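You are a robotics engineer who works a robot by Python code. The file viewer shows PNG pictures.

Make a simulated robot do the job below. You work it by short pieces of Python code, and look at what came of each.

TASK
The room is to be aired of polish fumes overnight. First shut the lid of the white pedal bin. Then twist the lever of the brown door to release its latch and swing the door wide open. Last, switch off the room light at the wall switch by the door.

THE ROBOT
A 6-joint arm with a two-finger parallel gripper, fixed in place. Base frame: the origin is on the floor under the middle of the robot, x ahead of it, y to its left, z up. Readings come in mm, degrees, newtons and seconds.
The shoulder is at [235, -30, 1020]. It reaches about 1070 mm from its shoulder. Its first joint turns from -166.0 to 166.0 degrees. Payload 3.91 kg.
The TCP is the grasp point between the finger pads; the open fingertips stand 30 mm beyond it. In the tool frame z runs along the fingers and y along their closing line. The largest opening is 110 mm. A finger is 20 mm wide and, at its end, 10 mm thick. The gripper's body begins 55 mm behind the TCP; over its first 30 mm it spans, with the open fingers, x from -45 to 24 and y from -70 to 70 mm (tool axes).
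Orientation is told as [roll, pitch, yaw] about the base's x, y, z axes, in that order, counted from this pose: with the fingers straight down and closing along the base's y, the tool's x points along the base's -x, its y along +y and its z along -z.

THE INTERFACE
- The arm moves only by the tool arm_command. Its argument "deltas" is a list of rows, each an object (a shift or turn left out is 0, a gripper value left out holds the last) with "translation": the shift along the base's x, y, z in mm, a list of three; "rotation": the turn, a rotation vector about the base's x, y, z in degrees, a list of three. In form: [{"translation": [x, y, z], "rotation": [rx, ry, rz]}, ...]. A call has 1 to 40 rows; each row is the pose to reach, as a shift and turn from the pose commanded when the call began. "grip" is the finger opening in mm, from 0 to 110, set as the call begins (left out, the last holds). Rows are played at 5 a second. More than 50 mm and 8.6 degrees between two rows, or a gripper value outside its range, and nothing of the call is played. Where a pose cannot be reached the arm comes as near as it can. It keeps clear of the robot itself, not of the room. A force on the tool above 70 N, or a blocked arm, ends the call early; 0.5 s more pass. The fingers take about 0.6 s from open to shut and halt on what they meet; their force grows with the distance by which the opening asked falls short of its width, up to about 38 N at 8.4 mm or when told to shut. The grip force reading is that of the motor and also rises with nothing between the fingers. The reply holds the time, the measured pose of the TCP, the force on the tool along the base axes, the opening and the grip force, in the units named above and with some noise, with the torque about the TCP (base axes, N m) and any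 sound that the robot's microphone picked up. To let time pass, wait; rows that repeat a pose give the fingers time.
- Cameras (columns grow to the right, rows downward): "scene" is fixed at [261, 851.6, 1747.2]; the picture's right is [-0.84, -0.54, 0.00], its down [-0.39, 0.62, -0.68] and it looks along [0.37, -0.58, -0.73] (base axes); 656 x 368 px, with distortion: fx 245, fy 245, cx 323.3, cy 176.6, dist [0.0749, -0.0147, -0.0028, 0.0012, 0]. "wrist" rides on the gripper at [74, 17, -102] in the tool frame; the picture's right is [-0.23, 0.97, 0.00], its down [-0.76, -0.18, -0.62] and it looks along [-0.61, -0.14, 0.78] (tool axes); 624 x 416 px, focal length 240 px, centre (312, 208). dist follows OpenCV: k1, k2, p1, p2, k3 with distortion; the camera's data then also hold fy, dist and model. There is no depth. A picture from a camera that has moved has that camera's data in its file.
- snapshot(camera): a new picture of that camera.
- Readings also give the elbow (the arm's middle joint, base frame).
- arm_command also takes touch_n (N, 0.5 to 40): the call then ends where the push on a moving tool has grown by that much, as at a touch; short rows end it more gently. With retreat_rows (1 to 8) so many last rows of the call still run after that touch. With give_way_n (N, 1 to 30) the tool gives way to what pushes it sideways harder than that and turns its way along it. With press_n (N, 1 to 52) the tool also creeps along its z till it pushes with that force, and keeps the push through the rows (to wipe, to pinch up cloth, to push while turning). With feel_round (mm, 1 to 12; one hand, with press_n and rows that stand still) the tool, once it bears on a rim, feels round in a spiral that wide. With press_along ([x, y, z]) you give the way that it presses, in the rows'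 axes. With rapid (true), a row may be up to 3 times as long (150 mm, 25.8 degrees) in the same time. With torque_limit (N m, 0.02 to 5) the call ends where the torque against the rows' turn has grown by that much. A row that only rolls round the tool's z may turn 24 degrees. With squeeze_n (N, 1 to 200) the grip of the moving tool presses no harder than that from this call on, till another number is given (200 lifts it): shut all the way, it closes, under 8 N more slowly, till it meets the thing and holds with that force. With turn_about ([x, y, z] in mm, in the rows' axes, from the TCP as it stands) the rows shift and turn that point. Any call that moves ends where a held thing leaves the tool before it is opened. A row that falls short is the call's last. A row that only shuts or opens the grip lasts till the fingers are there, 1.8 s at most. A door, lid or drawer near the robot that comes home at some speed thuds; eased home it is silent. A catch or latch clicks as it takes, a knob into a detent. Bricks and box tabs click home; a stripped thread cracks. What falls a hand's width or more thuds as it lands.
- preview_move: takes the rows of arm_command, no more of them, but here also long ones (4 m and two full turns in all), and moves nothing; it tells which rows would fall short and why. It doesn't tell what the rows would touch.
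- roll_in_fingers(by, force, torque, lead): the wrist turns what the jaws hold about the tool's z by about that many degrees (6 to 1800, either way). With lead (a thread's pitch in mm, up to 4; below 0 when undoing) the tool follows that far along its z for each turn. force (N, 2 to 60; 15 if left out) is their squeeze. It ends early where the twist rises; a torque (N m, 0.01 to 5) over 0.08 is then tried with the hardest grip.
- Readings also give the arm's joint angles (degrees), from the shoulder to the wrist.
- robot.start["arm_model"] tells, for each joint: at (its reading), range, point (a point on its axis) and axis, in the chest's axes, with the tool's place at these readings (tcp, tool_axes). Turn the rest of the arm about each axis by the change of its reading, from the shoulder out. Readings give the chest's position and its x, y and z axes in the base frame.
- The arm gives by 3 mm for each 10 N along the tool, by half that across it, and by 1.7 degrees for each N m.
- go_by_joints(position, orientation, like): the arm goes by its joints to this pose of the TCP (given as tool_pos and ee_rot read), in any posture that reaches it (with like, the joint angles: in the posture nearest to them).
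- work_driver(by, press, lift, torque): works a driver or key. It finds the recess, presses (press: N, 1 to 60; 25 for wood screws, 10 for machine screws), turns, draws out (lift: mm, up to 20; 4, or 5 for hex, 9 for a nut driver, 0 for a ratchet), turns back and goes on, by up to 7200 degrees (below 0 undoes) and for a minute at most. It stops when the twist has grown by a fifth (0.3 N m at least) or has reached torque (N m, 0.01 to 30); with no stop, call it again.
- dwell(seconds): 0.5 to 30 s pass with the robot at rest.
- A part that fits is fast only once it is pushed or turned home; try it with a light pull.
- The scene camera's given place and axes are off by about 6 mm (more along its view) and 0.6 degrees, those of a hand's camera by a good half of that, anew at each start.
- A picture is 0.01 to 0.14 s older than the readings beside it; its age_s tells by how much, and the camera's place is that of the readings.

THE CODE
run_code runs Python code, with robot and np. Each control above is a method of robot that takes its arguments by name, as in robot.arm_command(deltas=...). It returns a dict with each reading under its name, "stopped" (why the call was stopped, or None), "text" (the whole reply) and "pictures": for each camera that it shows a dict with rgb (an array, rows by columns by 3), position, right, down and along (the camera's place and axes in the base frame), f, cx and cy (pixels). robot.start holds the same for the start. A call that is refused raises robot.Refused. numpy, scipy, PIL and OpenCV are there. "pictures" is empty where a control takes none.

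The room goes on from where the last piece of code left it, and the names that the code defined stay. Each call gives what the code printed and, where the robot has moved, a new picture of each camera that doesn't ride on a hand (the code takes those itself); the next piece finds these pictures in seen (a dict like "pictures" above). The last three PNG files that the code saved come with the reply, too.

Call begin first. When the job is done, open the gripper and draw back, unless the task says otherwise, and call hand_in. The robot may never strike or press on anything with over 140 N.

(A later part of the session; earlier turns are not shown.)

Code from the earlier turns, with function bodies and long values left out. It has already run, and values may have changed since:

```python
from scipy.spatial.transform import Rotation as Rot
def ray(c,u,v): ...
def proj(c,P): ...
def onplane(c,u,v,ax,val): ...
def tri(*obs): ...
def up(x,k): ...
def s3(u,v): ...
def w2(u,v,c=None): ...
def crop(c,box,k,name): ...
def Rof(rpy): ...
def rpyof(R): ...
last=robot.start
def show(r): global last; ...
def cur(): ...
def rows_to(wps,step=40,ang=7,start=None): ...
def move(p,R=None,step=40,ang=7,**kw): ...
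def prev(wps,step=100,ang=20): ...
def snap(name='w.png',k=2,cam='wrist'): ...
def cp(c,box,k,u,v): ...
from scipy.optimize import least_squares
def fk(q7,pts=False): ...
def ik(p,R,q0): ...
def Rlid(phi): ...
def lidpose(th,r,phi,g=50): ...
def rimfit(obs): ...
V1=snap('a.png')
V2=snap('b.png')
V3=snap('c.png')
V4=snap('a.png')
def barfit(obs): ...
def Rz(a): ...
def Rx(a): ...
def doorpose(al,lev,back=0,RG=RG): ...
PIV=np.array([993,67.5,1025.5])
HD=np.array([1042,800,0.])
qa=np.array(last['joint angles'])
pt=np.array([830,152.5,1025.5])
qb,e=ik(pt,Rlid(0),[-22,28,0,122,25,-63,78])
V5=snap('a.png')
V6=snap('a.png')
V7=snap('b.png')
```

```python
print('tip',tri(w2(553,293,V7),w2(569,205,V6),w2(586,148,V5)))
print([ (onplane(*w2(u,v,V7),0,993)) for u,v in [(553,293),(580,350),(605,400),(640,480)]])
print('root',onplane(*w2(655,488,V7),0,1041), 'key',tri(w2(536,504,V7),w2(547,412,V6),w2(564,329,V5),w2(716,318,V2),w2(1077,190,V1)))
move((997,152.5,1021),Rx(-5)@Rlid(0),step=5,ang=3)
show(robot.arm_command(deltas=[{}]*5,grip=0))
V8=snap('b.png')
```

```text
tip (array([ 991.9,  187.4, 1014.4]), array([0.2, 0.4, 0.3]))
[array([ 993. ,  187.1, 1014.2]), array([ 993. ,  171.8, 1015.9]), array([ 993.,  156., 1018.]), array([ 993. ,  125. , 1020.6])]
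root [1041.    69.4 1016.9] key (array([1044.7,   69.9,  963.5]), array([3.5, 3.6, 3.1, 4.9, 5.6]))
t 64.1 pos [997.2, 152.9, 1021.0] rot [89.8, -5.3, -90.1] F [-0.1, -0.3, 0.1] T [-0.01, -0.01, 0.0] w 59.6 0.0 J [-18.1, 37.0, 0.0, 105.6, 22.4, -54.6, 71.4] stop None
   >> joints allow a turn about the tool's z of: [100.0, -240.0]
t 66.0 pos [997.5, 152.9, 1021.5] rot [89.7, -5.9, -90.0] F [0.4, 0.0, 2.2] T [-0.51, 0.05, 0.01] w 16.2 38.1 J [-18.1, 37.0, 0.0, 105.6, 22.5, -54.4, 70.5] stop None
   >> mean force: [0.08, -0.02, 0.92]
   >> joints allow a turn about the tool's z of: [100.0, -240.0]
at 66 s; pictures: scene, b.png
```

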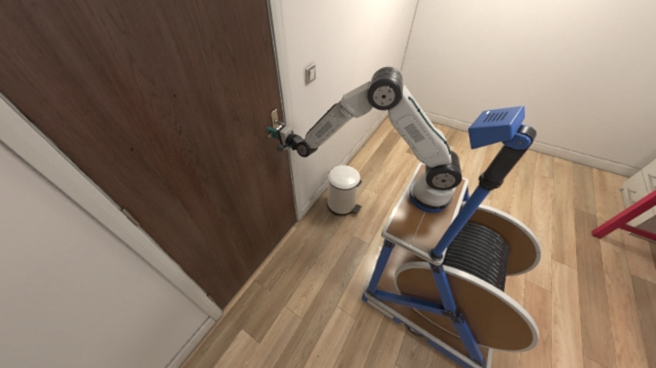

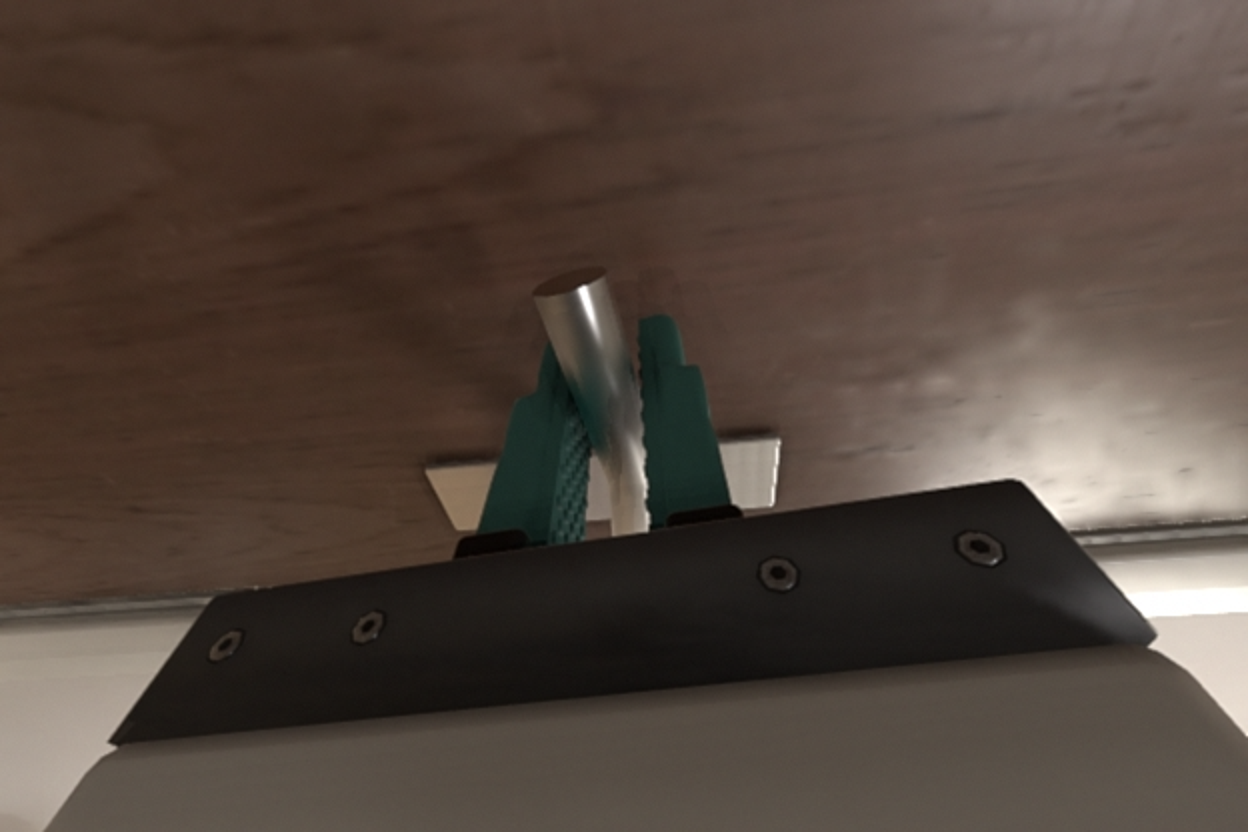

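```python
cmd=[np.array([997.2,152.9,1021.0]),Rx(-5.3)@Rlid(0)]
def cmove(wps,step=10,ang=3,hold=2,**kw):
    rows=rows_to(wps,step,ang,start=tuple(cmd)); rows+= [rows[-1]]*hold
    r=show(robot.arm_command(deltas=rows,**kw))
    if r['stopped'] is None: cmd[0],cmd[1]=np.array(wps[-1][0],float),wps[-1][1]
    else: cmd[0],cmd[1]=cur()
    return r
PIV=np.array([997.2,68.5,1021.5]); G0=np.array([997.2,152.9,1021.0]); RG0=Rx(-8)@Rlid(0)
def doorpose(al,lev,back=0):
    p=PIV+Rx(-lev)@(G0-PIV+[-back,0,0]); R=Rx(-lev)@RG0
    return HD+Rz(-al)@(p-HD),Rz(-al)@R
def levinfo(r,lev):
    F=np.array(r['wrist_force']);T=np.array(r['ft_torque']);a=(np.array(r['tool_pos'])-PIV)/1000
    print('    lever',lev,'torque about pivot',round((np.cross(a,F)+T)[0],2),'F rad/tan',Rx(lev)@F)
for lev in (0,8,16,24):
    r=cmove([doorpose(0,lev-4 if lev else 0),doorpose(0,lev)],ang=2); levinfo(r,lev)
    if r['stopped'] or np.linalg.norm(r['wrist_force'])>35: break
V9=snap('b.png')
```

```text
t 67.1 pos [997.5, 152.7, 1021.4] rot [89.6, -7.9, -90.1] F [0.7, -0.5, 1.6] T [0.0, -0.01, -0.04] w 15.8 37.9 J [-18.1, 37.0, 0.0, 105.6, 22.6, -54.3, 68.6] stop None
   >> mean force: [-0.25, -0.62, 1.2]
   >> joints allow a turn about the tool's z of: [100.0, -240.0]
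    lever 0 torque about pivot 0.13 F rad/tan [ 0.7 -0.5  1.6]
t 68.8 pos [996.8, 151.7, 1010.6] rot [89.5, -15.9, -90.1] F [1.3, -0.1, 3.0] T [-0.13, -0.29, 0.03] w 15.8 38.1 J [-18.1, 38.0, 0.0, 105.7, 22.3, -55.4, 61.1] stop None
   >> mean force: [0.19, 0.01, 3.59]
   >> joints allow a turn about the tool's z of: [110.0, -230.0]
    lever 8 torque about pivot 0.12 F rad/tan [ 1.3 -0.5  3. ]
t 70.1 pos [997.6, 148.7, 998.6] rot [89.6, -24.2, -89.9] F [-1.0, 0.9, 4.0] T [-0.12, 0.08, 0.2] w 15.8 38.2 J [-17.8, 39.1, 0.0, 105.6, 21.6, -56.4, 53.5] stop None
   >> mean force: [-0.89, 1.57, 4.25]
   >> joints allow a turn about the tool's z of: [110.0, -220.0]
    lever 16 torque about pivot 0.22 F rad/tan [-1.  -0.2  4.1]
t 71.8 pos [996.8, 145.5, 989.0] rot [89.8, -32.0, -89.8] F [1.4, 2.8, 3.6] T [-0.15, 0.21, -0.07] w 15.8 38.4 J [-17.5, 40.1, 0.0, 105.8, 20.8, -57.5, 46.6] stop None
   >> mean force: [-0.2, 3.75, 4.3]
   >> joints allow a turn about the tool's z of: [120.0, -220.0]
    lever 24 torque about pivot 0.22 F rad/tan [1.4 1.1 4.4]
at 72 s; pictures: scene, b.png
```

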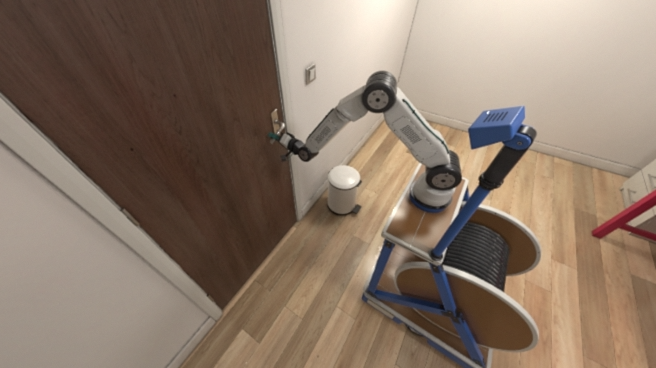

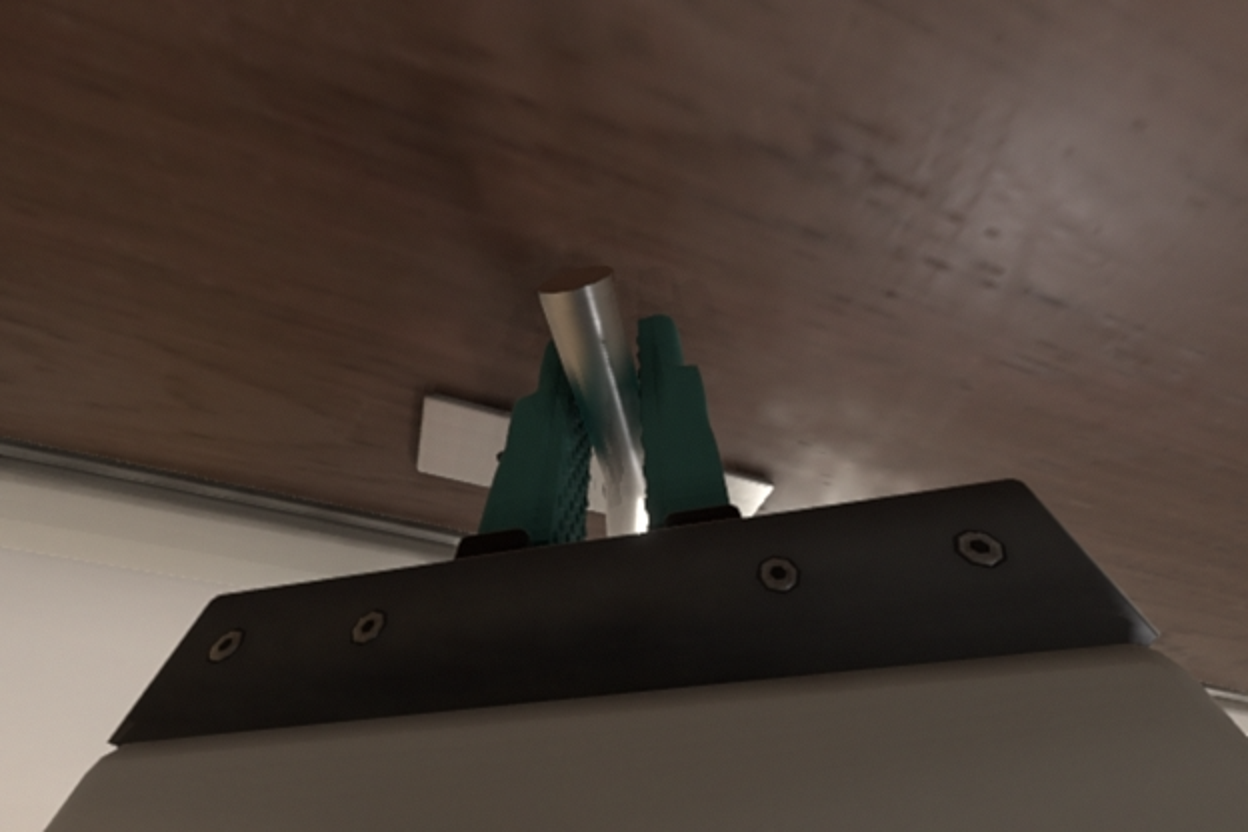

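```python
for lev in range(27,58,3):
    r=cmove([doorpose(0,lev)],ang=1.5); levinfo(r,lev)
    F=np.array(r['wrist_force']);T=np.array(r['ft_torque']);a=(np.array(r['tool_pos'])-PIV)/1000
    if r['stopped'] or np.linalg.norm(F)>25 or (np.cross(a,F)+T)[0]>0.7: break
V9=snap('b.png')
```

```text
t 72.9 pos [997.5, 143.9, 984.5] rot [89.8, -34.9, -89.8] F [0.8, 2.2, 4.0] T [-0.22, -0.03, -0.19] w 15.8 38.2 J [-17.3, 40.4, 0.0, 105.9, 20.5, -57.8, 43.9] stop None
   >> mean force: [0.82, 2.33, 3.92]
   >> joints allow a turn about the tool's z of: [120.0, -210.0]
    lever 27 torque about pivot 0.16 F rad/tan [0.8 0.1 4.6]
t 73.9 pos [996.5, 141.3, 981.7] rot [89.8, -38.2, -89.8] F [0.8, 4.0, 4.1] T [-0.19, -0.18, -0.02] w 15.8 37.9 J [-17.1, 40.8, 0.0, 105.9, 20.3, -58.2, 40.9] stop None
   >> mean force: [-0.02, 3.66, 4.67]
   >> joints allow a turn about the tool's z of: [130.0, -210.0]
    lever 30 torque about pivot 0.27 F rad/tan [0.8 1.4 5.6]
t 74.9 pos [997.4, 140.2, 976.9] rot [89.7, -40.9, -89.9] F [-0.2, 3.4, 5.3] T [-0.22, 0.16, -0.12] w 15.8 37.9 J [-16.9, 41.1, 0.0, 106.0, 19.9, -58.5, 38.4] stop None
   >> mean force: [-0.98, 3.62, 5.88]
   >> joints allow a turn about the tool's z of: [130.0, -210.0]
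    lever 33 torque about pivot 0.31 F rad/tan [-0.2 -0.   6.3]
t 76.1 pos [999.0, 137.6, 973.7] rot [89.7, -43.9, -89.8] F [-2.1, 4.7, 6.1] T [-0.26, -0.22, -0.25] w 15.8 38.0 J [-16.7, 41.4, 0.0, 106.0, 19.5, -58.8, 35.6] stop None
   >> mean force: [0.44, 4.66, 5.42]
   >> joints allow a turn about the tool's z of: [130.0, -200.0]
    lever 36 torque about pivot 0.39 F rad/tan [-2.1  0.2  7.7]
t 77.1 pos [997.0, 135.1, 969.8] rot [89.7, -47.1, -89.9] F [-0.1, 2.7, 5.9] T [-0.18, -0.23, -0.14] w 15.8 37.8 J [-16.5, 41.7, 0.0, 106.1, 19.3, -59.1, 32.8] stop None
   >> mean force: [-0.36, 3.21, 5.93]
   >> joints allow a turn about the tool's z of: [140.0, -200.0]
    lever 39 torque about pivot 0.35 F rad/tan [-0.1 -1.6  6.3]
t 78.2 pos [997.3, 134.1, 968.6] rot [89.9, -48.7, -89.9] F [0.8, 6.3, 9.9] T [0.6, 0.05, 0.25] w 15.8 38.1 J [-16.3, 41.9, 0.0, 106.1, 19.1, -59.4, 31.3] stop None
   >> mean force: [-0.39, 7.34, 8.78]
   >> joints allow a turn about the tool's z of: [140.0, -200.0]
    lever 42 torque about pivot 1.58 F rad/tan [ 0.8 -1.9 11.6]
at 78 s; pictures: scene, b.png
```

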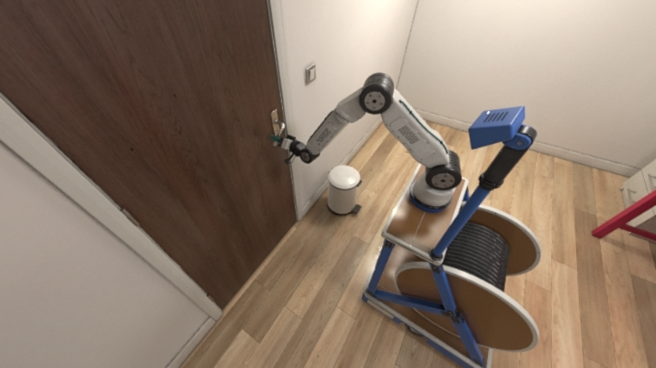

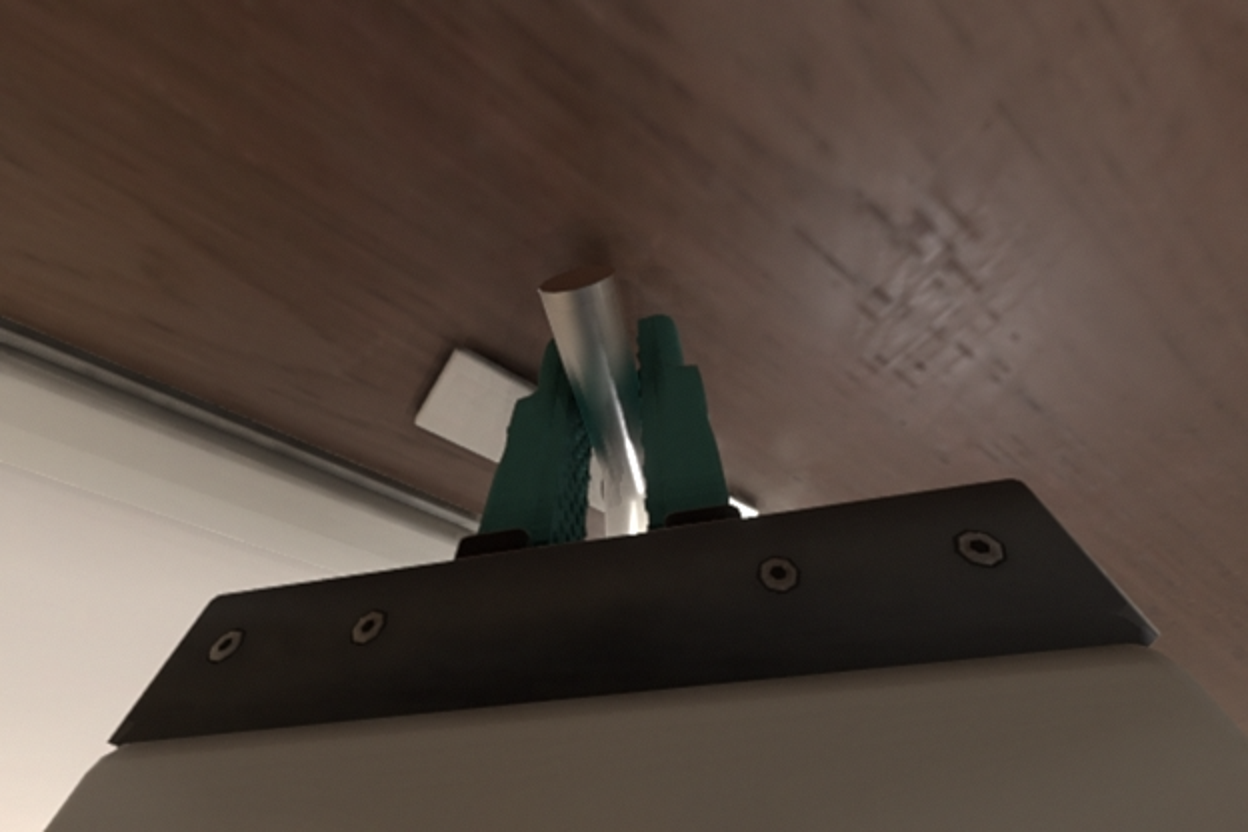

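```python
r=cmove([doorpose(0,40)],ang=1.5,hold=1)
r=cmove([doorpose(a,40) for a in (0.3,0.7,1.2,2,3)],step=4,touch_n=20)
V9=snap('b.png')
```

```text
t 78.9 pos [997.3, 134.1, 968.5] rot [90.0, -48.2, -90.0] F [-1.1, 7.0, 7.7] T [-0.31, 0.14, 0.12] w 15.8 38.0 J [-16.4, 41.9, 0.0, 106.1, 19.0, -59.5, 31.9] stop None
   >> joints allow a turn about the tool's z of: [140.0, -200.0]
t 81.7 pos [961.3, 137.4, 970.1] rot [90.0, -48.1, -93.2] F [1.3, 7.1, 6.6] T [-0.22, -0.19, -0.21] w 15.8 38.0 J [-18.9, 39.6, 0.0, 111.2, 24.9, -63.1, 30.1] stop None
   >> mean force: [0.33, 7.5, 5.93]
   >> joints allow a turn about the tool's z of: [140.0, -200.0]
at 82 s; pictures: scene, b.png
```

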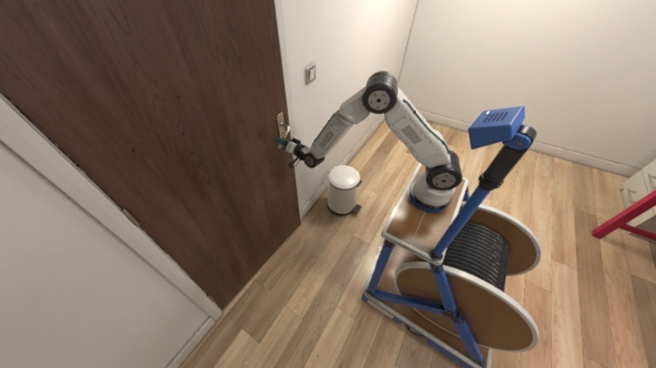

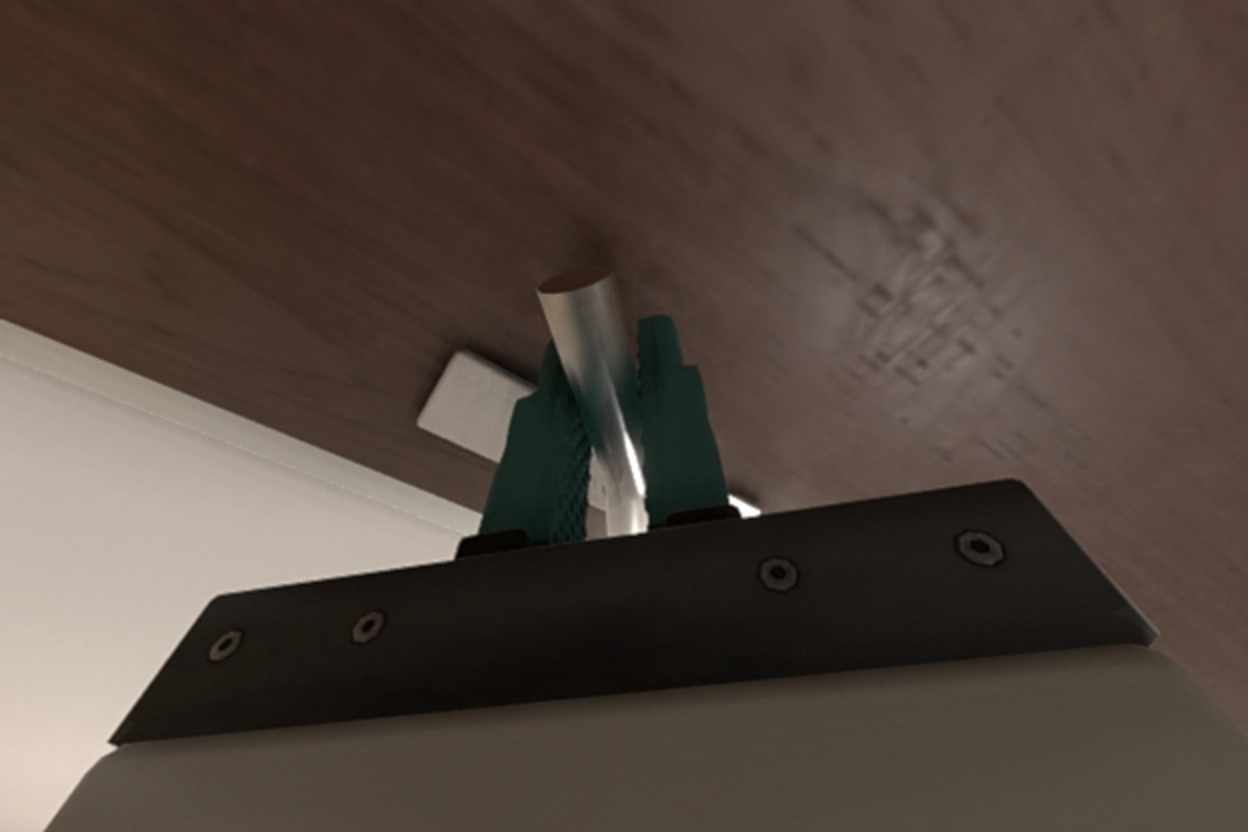

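```python
def dinfo(r,al): print('    door',al,'F normal/radial',Rz(al)@np.array(r['wrist_force']),'elbow',r['elbow'])
r=cmove([doorpose(a,40) for a in (4,5,6,7,8)],step=6,touch_n=20); dinfo(r,8)
if not r['stopped']:
    r=cmove([doorpose(8,l) for l in range(36,-1,-4)],ang=4,touch_n=20); dinfo(r,8)
for al in (14,20):
    if r['stopped'] or np.linalg.norm(r['wrist_force'])>20: break
    r=cmove([doorpose(a,0) for a in np.arange(al-5,al+.1,1)],step=12,touch_n=20); dinfo(r,al)
V9=snap('b.png')
```

```text
t 84.6 pos [904.5, 147.8, 969.3] rot [89.7, -48.0, -98.0] F [1.3, 6.4, 7.2] T [-0.15, -0.18, 0.11] w 15.8 37.7 J [-23.9, 36.5, 0.0, 118.2, 34.8, -68.6, 27.8] stop None
   >> mean force: [0.44, 6.12, 8.13]
   >> joints allow a turn about the tool's z of: [140.0, -200.0]
    door 8 F normal/radial [0.4 6.5 7.2] elbow [499.5, 86.0, 1341.8]
t 87.9 pos [908.5, 166.0, 1021.3] rot [89.8, -8.0, -98.0] F [1.1, 2.2, -0.5] T [-0.1, -0.2, -0.1] w 15.8 37.6 J [-25.5, 31.2, 0.0, 117.0, 38.0, -63.8, 63.1] stop None
   >> mean force: [1.42, 2.85, 0.33]
   >> joints allow a turn about the tool's z of: [110.0, -230.0]
   >> heard: thud
    door 8 F normal/radial [ 0.8  2.3 -0.5] elbow [465.2, 80.8, 1367.5]
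t 91.5 pos [841.1, 184.7, 1020.1] rot [89.8, -8.0, -104.0] F [3.3, 7.3, 1.5] T [-0.16, 0.31, -0.03] w 15.8 37.9 J [-32.9, 28.4, 0.0, 122.7, 50.9, -70.4, 59.9] stop None
   >> mean force: [2.49, 7.74, 0.14]
   >> joints allow a turn about the tool's z of: [110.0, -230.0]
    door 14 F normal/radial [1.4 7.9 1.5] elbow [435.9, 104.4, 1380.5]
t 94.7 pos [778.8, 208.4, 1020.4] rot [89.9, -8.1, -109.9] F [3.1, 9.5, 0.6] T [-0.17, -0.07, -0.03] w 15.8 38.0 J [-41.3, 27.0, 0.0, 125.5, 64.1, -77.0, 57.4] stop None
   >> mean force: [4.56, 10.11, 0.13]
   >> joints allow a turn about the tool's z of: [110.0, -230.0]
    door 20 F normal/radial [-0.3 10.   0.6] elbow [411.2, 124.1, 1384.5]
at 95 s; pictures: scene, b.png
```

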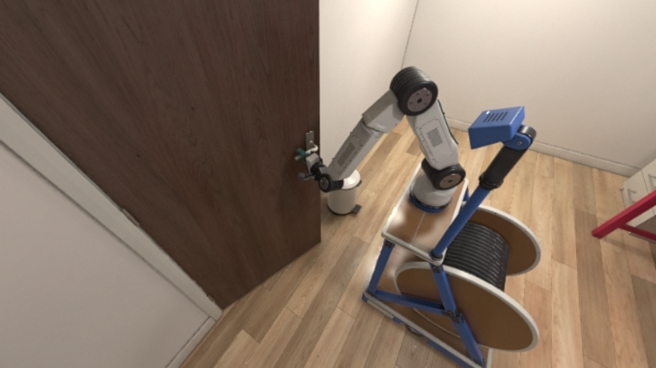

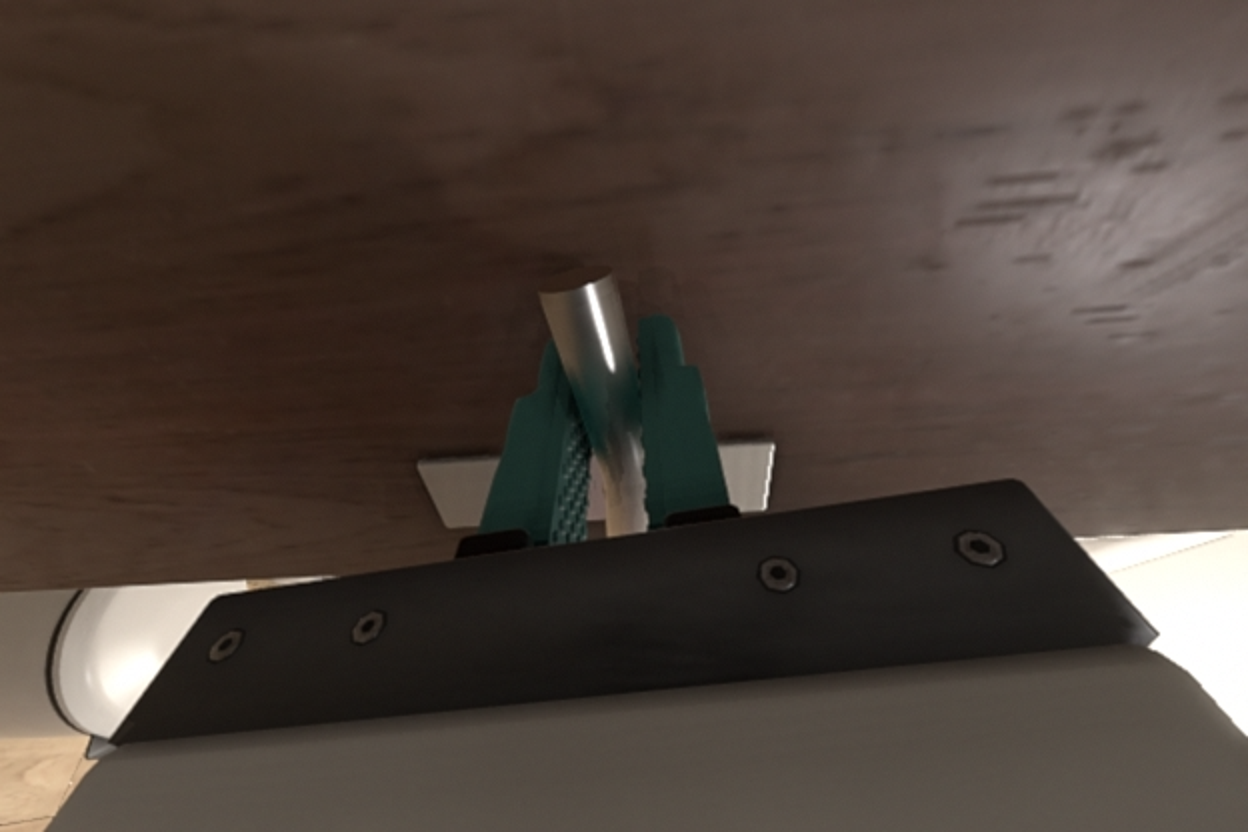

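```python
HD=np.array([1048.5,800,0.])
print('post base',onplane(*s3(1310,765),2,865),'top corners',onplane(*s3(1148,705),2,860),onplane(*s3(1400,540),2,860))
for z in (1300,1400,1500): print('post head',z,onplane(*s3(1565,420),2,z),onplane(*s3(1415,410),2,z))
q=last['joint angles']
def edge(al,r=792,n=0): return HD+Rz(-al)@np.array([-n,-r,0])
def segd(p,a,b):
    a=a[:2];b=b[:2];p=p[:2];t=np.clip((p-a)@(b-a)/max((b-a)@(b-a),1e-9),0,1);return np.linalg.norm(a+t*(b-a)-p)
for a in [(25,0,0),(30,0,0),(35,0,0),(40,0,0),(45,0,0),(45,0,60)]:
    p,R=doorpose(*a); q,e=ik(p,R,q); P=fk(q,True)[2]; print(a,p,q,round(e,1),'clear',round(segd(edge(a[0]),P[1],P[5])))
prev([doorpose(*a) for a in [(25,0,0),(30,0,0),(35,0,0),(40,0,0),(45,0,0),(45,0,60)]])
```

```text
post base [132.  267.1 865. ] top corners [332.5 294.8 860. ] [ 116.6 -196.8  860. ]
post head 1300 [  97.2   89.  1300. ] [ 212.1  140.3 1300. ]
post head 1400 [ 133.8  259.5 1400. ] [ 223.1  299.4 1400. ]
post head 1500 [ 170.5  430.1 1500. ] [ 234.   458.4 1500. ]
(25, 0, 0) [ 728.5  235.2 1021. ] [-48.8  27.2   0.  125.5  75.6 -82.6  55.6] 0.0 clear 287
(30, 0, 0) [ 680.5  265.2 1021. ] [-56.   28.1   0.  123.5  86.5 -88.1  53.7] 0.0 clear 266
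(35, 0, 0) [ 635.3  299.4 1021. ] [-62.5  30.1   0.  119.6  96.5 -93.8  51.9] 0.0 clear 235
(40, 0, 0) [ 593.3  337.3 1021. ] [-68.   32.9   0.  113.9 105.3 -99.7  50.2] 0.0 clear 199
(45, 0, 0) [ 554.7  378.7 1021. ] [ -72.5   36.6    0.   106.5  112.6 -106.    48.4] 0.0 clear 161
(45, 0, 60) [ 512.2  421.1 1021. ] [ -77.5   39.4    0.   101.   116.1 -110.    47.1] 0.0 clear 189
every row is in reach
at 95 s; pictures: scene
```

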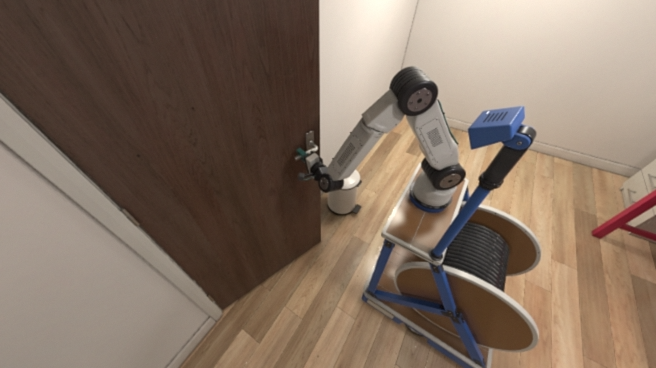

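```python
for al in (26,31,36):
    a0={26:20,31:26,36:31}[al]
    r=cmove([doorpose(a,0) for a in np.arange(a0+1,al+.1,1)],step=14,touch_n=20); dinfo(r,al)
    if r['stopped'] or np.linalg.norm(r['wrist_force'])>22: break
V9=snap('b.png')
sc=snap('a.png',3,'scene')
```

```text
t 98.0 pos [718.4, 239.9, 1021.3] rot [89.7, -8.1, -116.2] F [2.1, 4.7, 0.2] T [0.02, 0.09, -0.18] w 15.8 38.1 J [-50.3, 27.1, 0.0, 125.2, 78.2, -83.5, 54.9] stop None
   >> mean force: [1.7, 3.56, 0.69]
   >> joints allow a turn about the tool's z of: [110.0, -220.0]
    door 26 F normal/radial [-0.2  5.1  0.2] elbow [383.5, 148.5, 1385.6]
t 100.8 pos [670.7, 271.7, 1021.7] rot [89.9, -8.0, -121.3] F [4.1, 5.3, 0.0] T [-0.23, 0.2, -0.26] w 15.8 37.8 J [-57.5, 28.3, 0.0, 122.8, 89.0, -89.2, 53.2] stop None
   >> mean force: [3.8, 5.41, 1.84]
   >> joints allow a turn about the tool's z of: [110.0, -220.0]
    door 31 F normal/radial [0.8 6.7 0. ] elbow [365.1, 173.7, 1376.4]
t 103.7 pos [626.8, 307.5, 1019.7] rot [89.8, -8.1, -126.2] F [4.3, 3.6, 1.2] T [-0.05, -0.05, -0.32] w 15.8 37.9 J [-63.7, 30.5, 0.0, 118.5, 98.6, -95.0, 51.4] stop None
   >> mean force: [4.39, 4.67, 1.21]
   >> joints allow a turn about the tool's z of: [120.0, -220.0]
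    door 36 F normal/radial [1.4 5.4 1.2] elbow [347.8, 199.1, 1368.5]
at 104 s; pictures: scene, b.png, a.png
```

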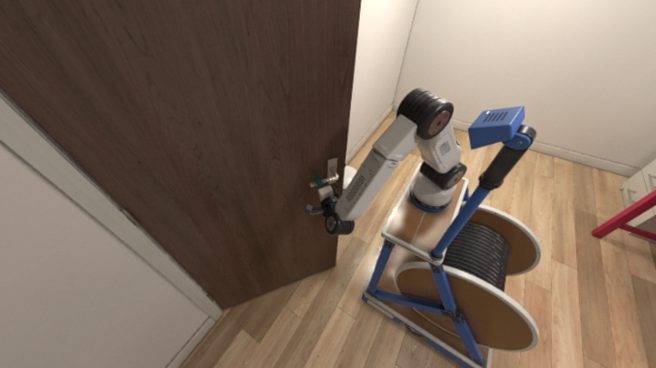

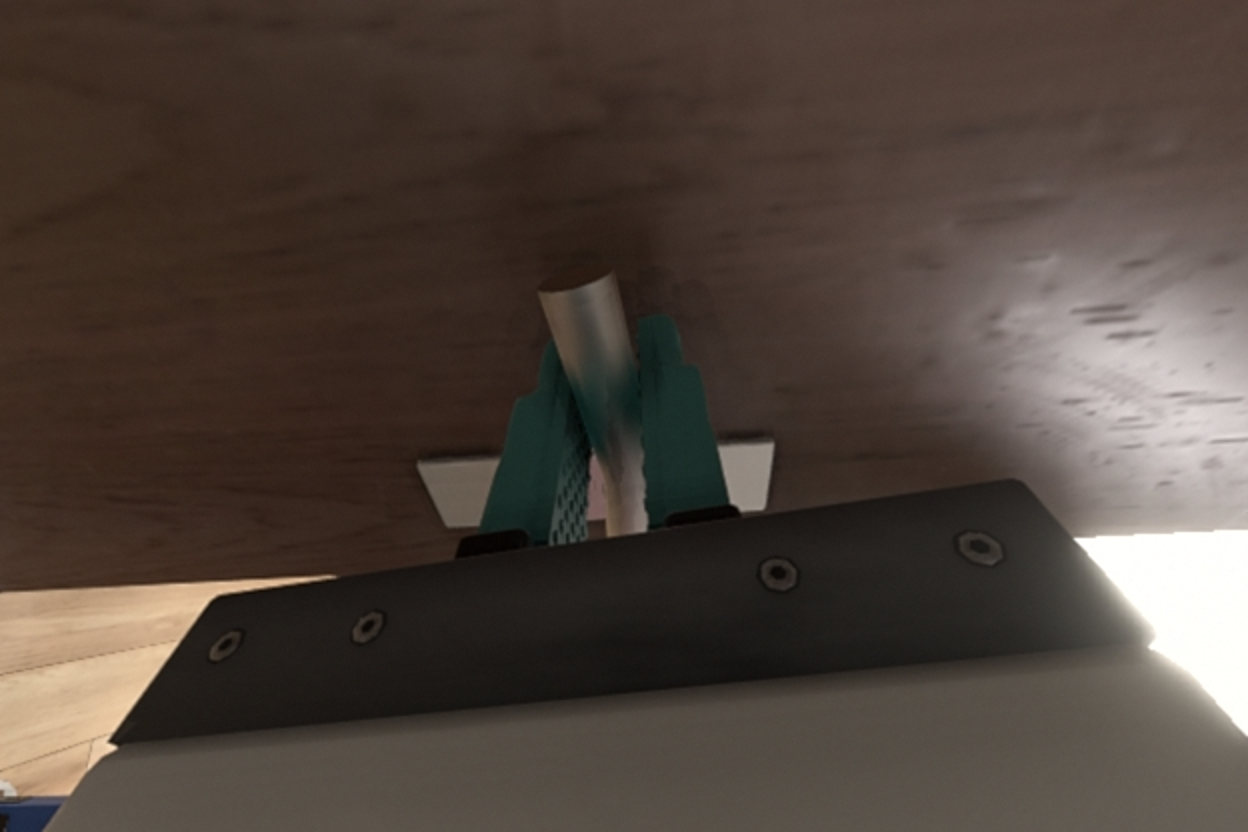

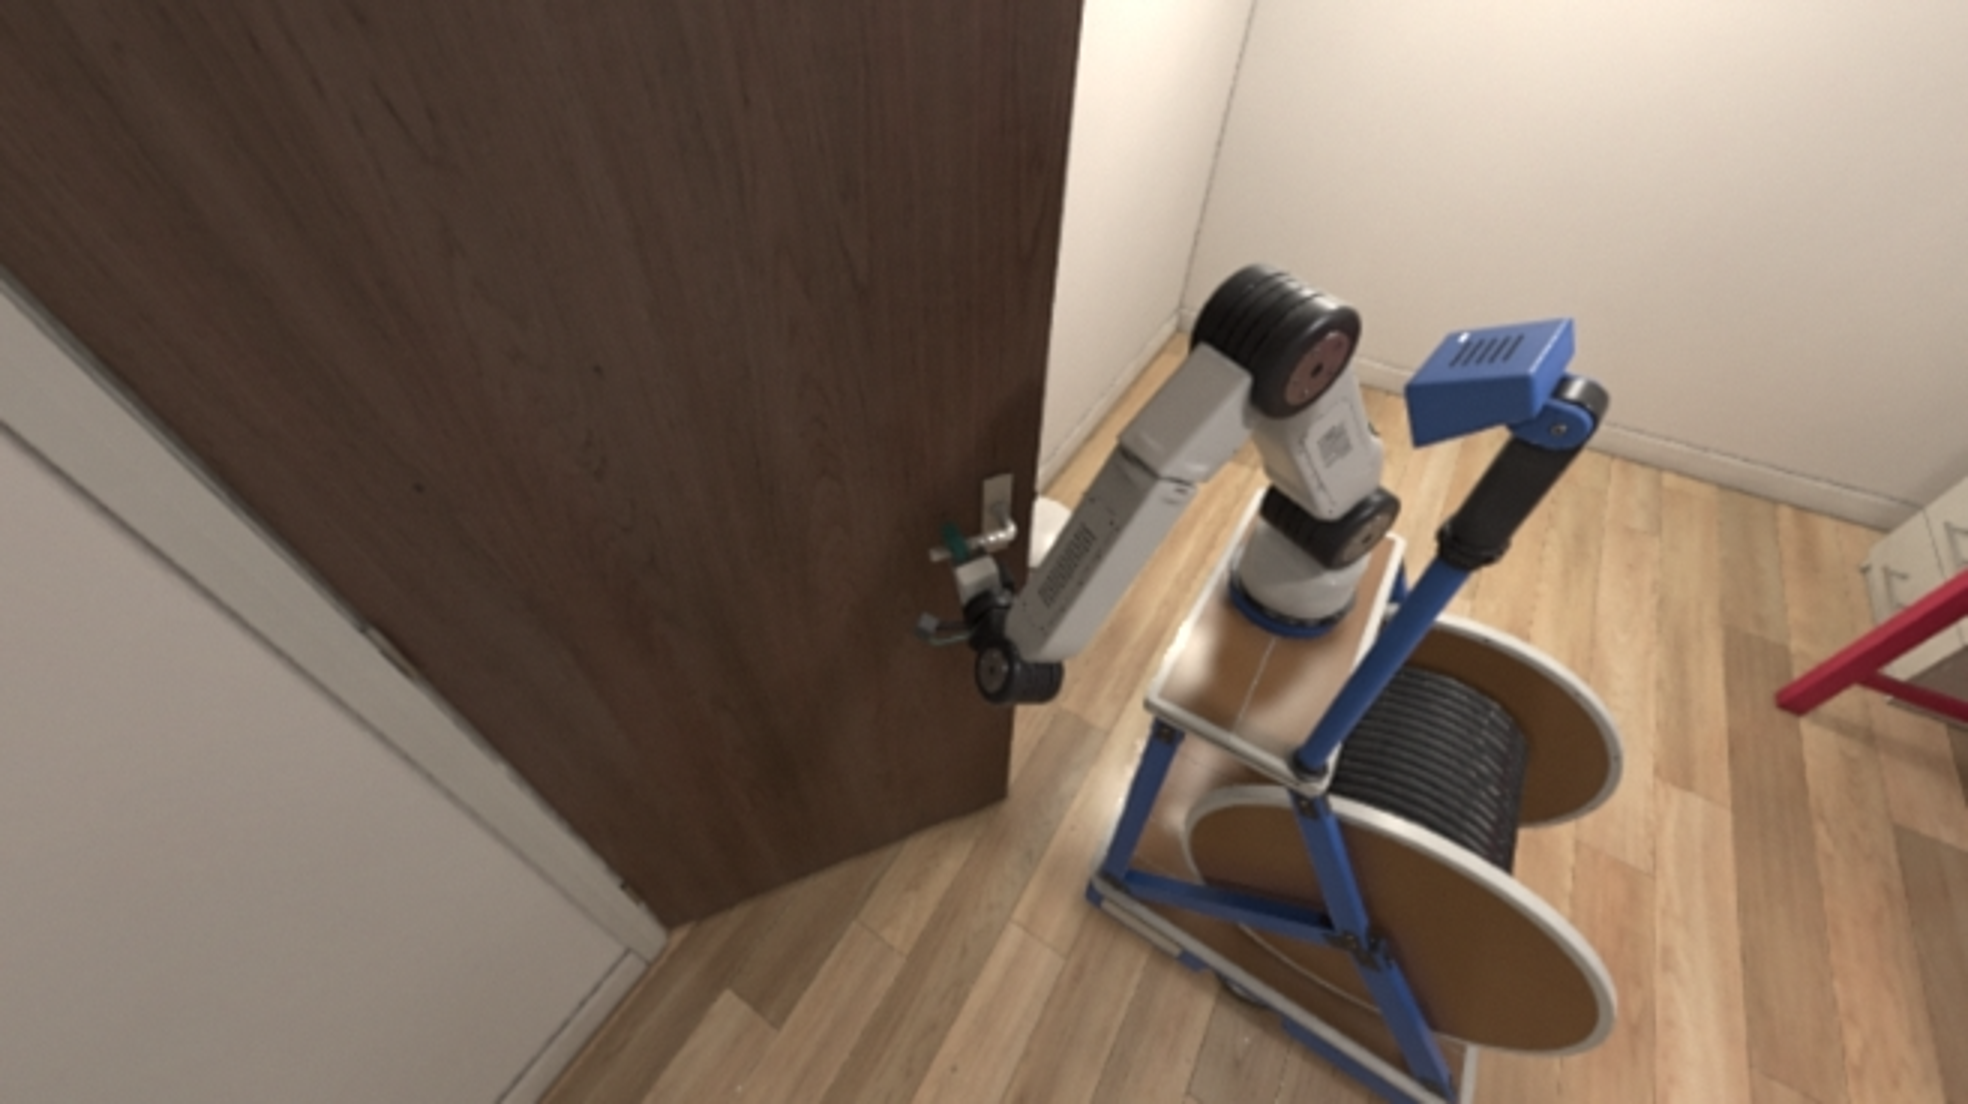

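```python
show(robot.arm_command(deltas=[{}]*4,grip=45))
p,R=doorpose(36,0,58)
r=cmove([(p+Rz(-36)@[0,-20,0],R)],step=10,touch_n=8,hold=0)
V10=snap('b.png')
def body(q):
    T,R,P=fk(q,True); pts=[]
    for a,b,r1,r2 in [(P[1],P[3],75,80),(P[3],P[4],80,60),(P[4],P[5],60,55)]:
        for t in np.linspace(0,1,7): pts.append((*(a+t*(b-a)),r1+t*(r2-r1)))
    for x,y,z,r_ in [(0,0,-160,50),(0,0,-120,50),(-10,45,-80,40),(-10,-45,-80,40),(-10,0,-80,40),(80,17,-110,30),(0,0,-30,20),(0,0,15,15)]:
        pts.append((*(T+R@[x,y,z]),r_))
    return np.array(pts)
def clear(q,al,skip=0):
    B=body(q); B=B[:len(B)-skip]
    L=(Rz(al)@(B[:,:3]-HD).T).T   # door frame: slab x 0..42, y -795..0
    def box(L,lo_,hi_): return np.linalg.norm(np.maximum(0,np.maximum(np.array(lo_)-L,L-np.array(hi_))),axis=1)
    d=(box(L,[0,-797,0],[42,0,2100])-B[:,3]).min()
    lv=(box(L,[-66,-745,1005],[108,-610,1035])-B[:,3]).min()
    h=min((box(B[:,:3],[110,235,1350],[225,310,1480])-B[:,3]).min(),(box(B[:,:3],[110,245,860],[155,290,1400])-B[:,3]).min())
    return round(d),round(lv),round(h)
q0=np.array(last['joint angles']); print(clear(q0,36))
def jpath(qs,al,n=6):
    for a,b in zip(qs[:-1],qs[1:]):
        a=np.array(a,float);b=np.array(b,float)
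        c=np.array([clear(a+(b-a)*t,al) for t in np.linspace(0,1,n+1)]); T,R,P=fk(b,True)
        print(b,'tcp',T,'z',np.round(R[:,2]*10),'elbow',P[3],'min clear',c.min(0))
def pushpose(al,gap,r=640,z=1230,bear=100):
    b=np.radians(bear); zt=np.array([np.cos(b),np.sin(b),0]); xt=np.array([np.sin(b),-np.cos(b),0]); R=np.c_[xt,np.cross(zt,xt),zt]
    tip=HD+Rz(-al)@np.array([42+gap,-r,z]); return tip-30*zt,R
for qq in ([-5,0,0,110,-90,95,0],[-5,0,0,110,90,-95,0]):
  print()
  for a in [(36,80),(36,5),(45,5),(60,5),(75,5),(90,5),(95,5)]:
    p,R=pushpose(*a); qq,e=ik(p,R,qq); print(a,p,qq,round(e,1),clear(qq,a[0],1))
```

```text
t 105.5 pos [626.7, 307.8, 1019.5] rot [89.8, -8.1, -126.2] F [0.1, 0.6, 0.3] T [0.0, 0.0, 0.02] w 44.4 0.0 J [-63.7, 30.6, 0.0, 118.4, 98.6, -95.0, 51.3] stop None
   >> mean force: [-0.13, 0.12, 0.54]
   >> joints allow a turn about the tool's z of: [120.0, -220.0]
t 108.5 pos [567.7, 323.3, 1021.5] rot [89.7, -7.5, -126.2] F [0.4, -0.1, 1.2] T [-0.01, -0.03, 0.04] w 44.4 0.0 J [-70.6, 29.7, 0.0, 119.9, 104.8, -98.0, 53.2] stop None
   >> joints allow a turn about the tool's z of: [120.0, -220.0]
(79, 13, 17)

(36, 80) [ 776.2  181.  1230. ] [ -0.9  19.8   0.  100.4  85.4  97.9 149.5] 0.0 (96, 133, 211)
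(36, 5) [ 715.6  225.1 1230. ] [ -5.9  12.9   0.  110.2  87.8  93.5 146.8] 0.0 (28, 110, 202)
(45, 5) [ 634.4  284.7 1230. ] [-14.5   4.5   0.  120.9  92.6  86.3 144.5] 0.0 (34, 112, 180)
(60, 5) [ 523.   409.8 1230. ] [-36.3  -1.4   0.  127.7 106.3  69.1 140.7] 0.0 (41, 115, 154)
(75, 5) [ 447.7  559.4 1230. ] [-57.3   5.8   0.  119.3 122.   53.  133.9] 0.0 (45, 117, 89)
(90, 5) [ 413.7  723.5 1230. ] [-68.7  21.6   0.   97.8 128.9  41.8 132.7] 0.0 (44, 118, 31)
(95, 5) [ 412.   779.4 1230. ] [-70.7  28.    0.   87.8 127.8  38.3 135.3] 0.0 (43, 117, 17)

(36, 80) [ 776.2  181.  1230. ] [ -0.9  19.8   0.  100.4 -94.6 -97.9 -30.5] 0.0 (96, 133, 211)
(36, 5) [ 715.6  225.1 1230. ] [ -5.9  12.9   0.  110.2 -92.3 -93.4 -33.2] 0.0 (28, 110, 202)
(45, 5) [ 634.4  284.7 1230. ] [-14.5   4.5   0.  120.9 -87.4 -86.3 -35.5] 0.0 (34, 112, 180)
(60, 5) [ 523.   409.8 1230. ] [-36.3  -1.4   0.  127.7 -73.7 -69.1 -39.3] 0.0 (41, 115, 154)
(75, 5) [ 447.7  559.4 1230. ] [-57.3   5.8   0.  119.3 -58.  -53.  -46.1] 0.0 (45, 117, 89)
(90, 5) [ 413.7  723.5 1230. ] [-68.8  21.6   0.   97.8 -51.1 -41.8 -47.3] 0.0 (44, 118, 31)
(95, 5) [ 412.   779.4 1230. ] [-70.7  28.    0.   87.8 -52.2 -38.3 -44.7] 0.0 (43, 117, 17)
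at 108 s; pictures: scene, b.png
```

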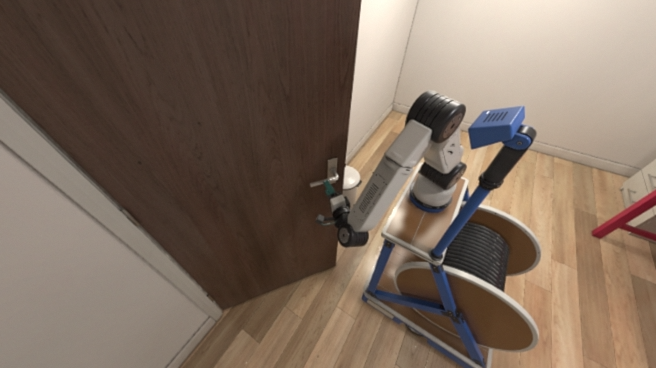

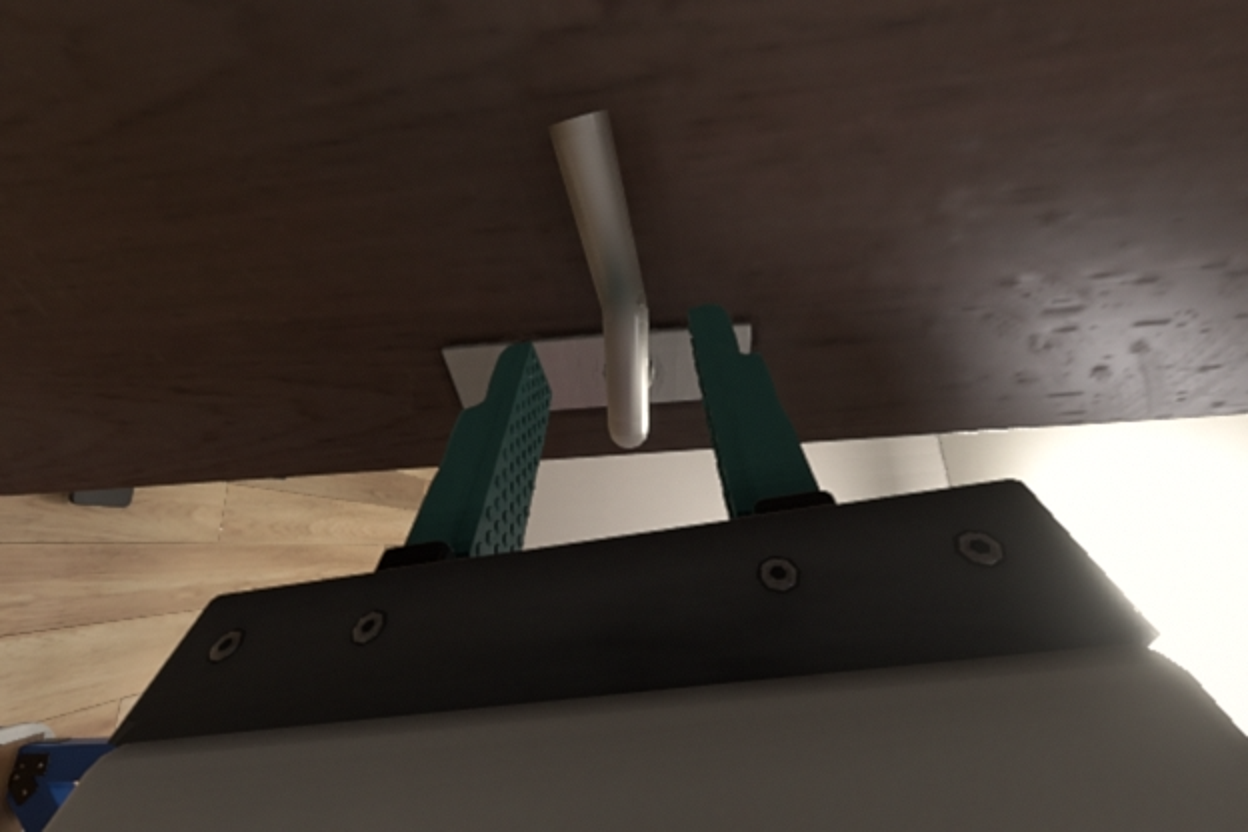

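```python
QS=[q0,[-69.5,28,0,120,105,-60,53],[-68,24,0,120,100,-20,53],[-66,10,0,120,45,20,53],[-64,-12,0,122,0,55,53],[-60,-33,0,130,0,80,53],[-25,-33,0,130,0,80,53],[15,-33,0,130,0,80,53],[20,-5,0,115,20,75,90],[15,15,0,105,60,85,130],[5,21,0,99,83,98,150]]
jpath(QS,36)
```

```text
[-69.5  28.    0.  120.  105.  -60.   53. ] tcp [576.5 393.9 926.4] z [ 8. -2. -5.] elbow [ 318.2  193.3 1380.3] min clear [79 13 17]
[-68.  24.   0. 120. 100. -20.  53.] tcp [524.5 502.5 909.6] z [ 5.  3. -8.] elbow [ 314.4  167.2 1396.1] min clear [116  74  22]
[-66.  10.   0. 120.  45.  20.  53.] tcp [ 428.4  526.5 1029.9] z [ 0.  6. -8.] elbow [ 281.7   75.5 1436.3] min clear [182 122  32]
[-64. -12.   0. 122.   0.  55.  53.] tcp [ 420.   349.6 1143.1] z [  1.   2. -10.] elbow [ 213.3  -73.9 1449.3] min clear [161 178  54]
[-60. -33.   0. 130.   0.  80.  53.] tcp [ 356.4  180.5 1187.2] z [  0.   0. -10.] elbow [ 135.1 -202.7 1403.2] min clear [146 184  58]
[-25. -33.   0. 130.   0.  80.  53.] tcp [ 455.2   72.7 1187.3] z [  0.   0. -10.] elbow [  54.1 -114.2 1403.2] min clear [ 70 207  59]
[ 15. -33.   0. 130.   0.  80.  53.] tcp [ 469.7  -92.9 1187.3] z [  1.  -0. -10.] elbow [  42.2   21.7 1403.2] min clear [ 70 221 144]
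[ 20.  -5.   0. 115.  20.  75.  90.] tcp [ 641.6 -106.  1150.9] z [ 0.  3. -9.] elbow [ 238.4  -31.2 1452. ] min clear [141 247 142]
[ 15.  15.   0. 105.  60.  85. 130.] tcp [ 772.1    9.2 1148.2] z [ 1.  9. -5.] elbow [ 381.   -69.1 1424.7] min clear [166 156 187]
[  5.  21.   0.  99.  83.  98. 150.] tcp [ 799.   122.9 1220.4] z [-1. 10. -0.] elbow [ 426.9  -46.7 1406.7] min clear [129 154 211]
at 108 s; pictures: none, as the robot has not moved
```

```python
def gj(q):
    T,R=fk(np.array(q,float)); r=show(robot.go_by_joints(position=T.tolist(),orientation=rpyof(R).tolist(),like=list(map(float,q))))
    err=np.abs(np.array(r['joint angles'])-q).max()
    if r['stopped'] or err>12: raise Exception('check %s'%err)
    return r
for q in QS[1:5]: gj(q)
gj([-60,-35,0,135,0,80,53])
V11=snap('b.png')
```

```text
t 110.0 pos [575.1, 394.9, 925.4] rot [57.2, 0.5, -105.8] F [0.2, 0.3, -1.0] T [0.01, 0.0, 0.02] w 44.4 0.0 J [-69.6, 28.0, 0.0, 119.9, 105.1, -60.1, 53.1] stop None
t 111.6 pos [523.8, 502.2, 908.8] rot [31.8, 20.7, -85.5] F [-0.2, -0.1, 0.1] T [-0.04, 0.02, 0.0] w 44.4 0.0 J [-68.0, 24.0, 0.0, 120.1, 99.4, -19.9, 53.7] stop None
t 113.4 pos [428.0, 526.0, 1029.7] rot [35.3, 14.7, -20.9] F [0.3, -0.3, 0.4] T [-0.02, 0.02, 0.0] w 44.4 0.0 J [-66.1, 9.9, 0.0, 120.1, 44.6, 19.8, 53.3] stop None
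t 115.1 pos [419.2, 349.5, 1142.8] rot [12.1, -9.1, 10.0] F [0.8, -0.1, 1.1] T [0.0, 0.03, 0.01] w 44.4 0.0 J [-64.1, -12.1, 0.0, 122.1, -0.1, 54.8, 53.1] stop None
t 116.7 pos [344.4, 158.0, 1157.2] rot [0.2, -0.1, 7.3] F [-0.7, 0.5, 0.3] T [0.03, -0.01, 0.01] w 44.4 0.2 J [-59.9, -35.3, 0.0, 135.1, 0.1, 80.0, 52.8] stop None
at 117 s; pictures: scene, b.png
```

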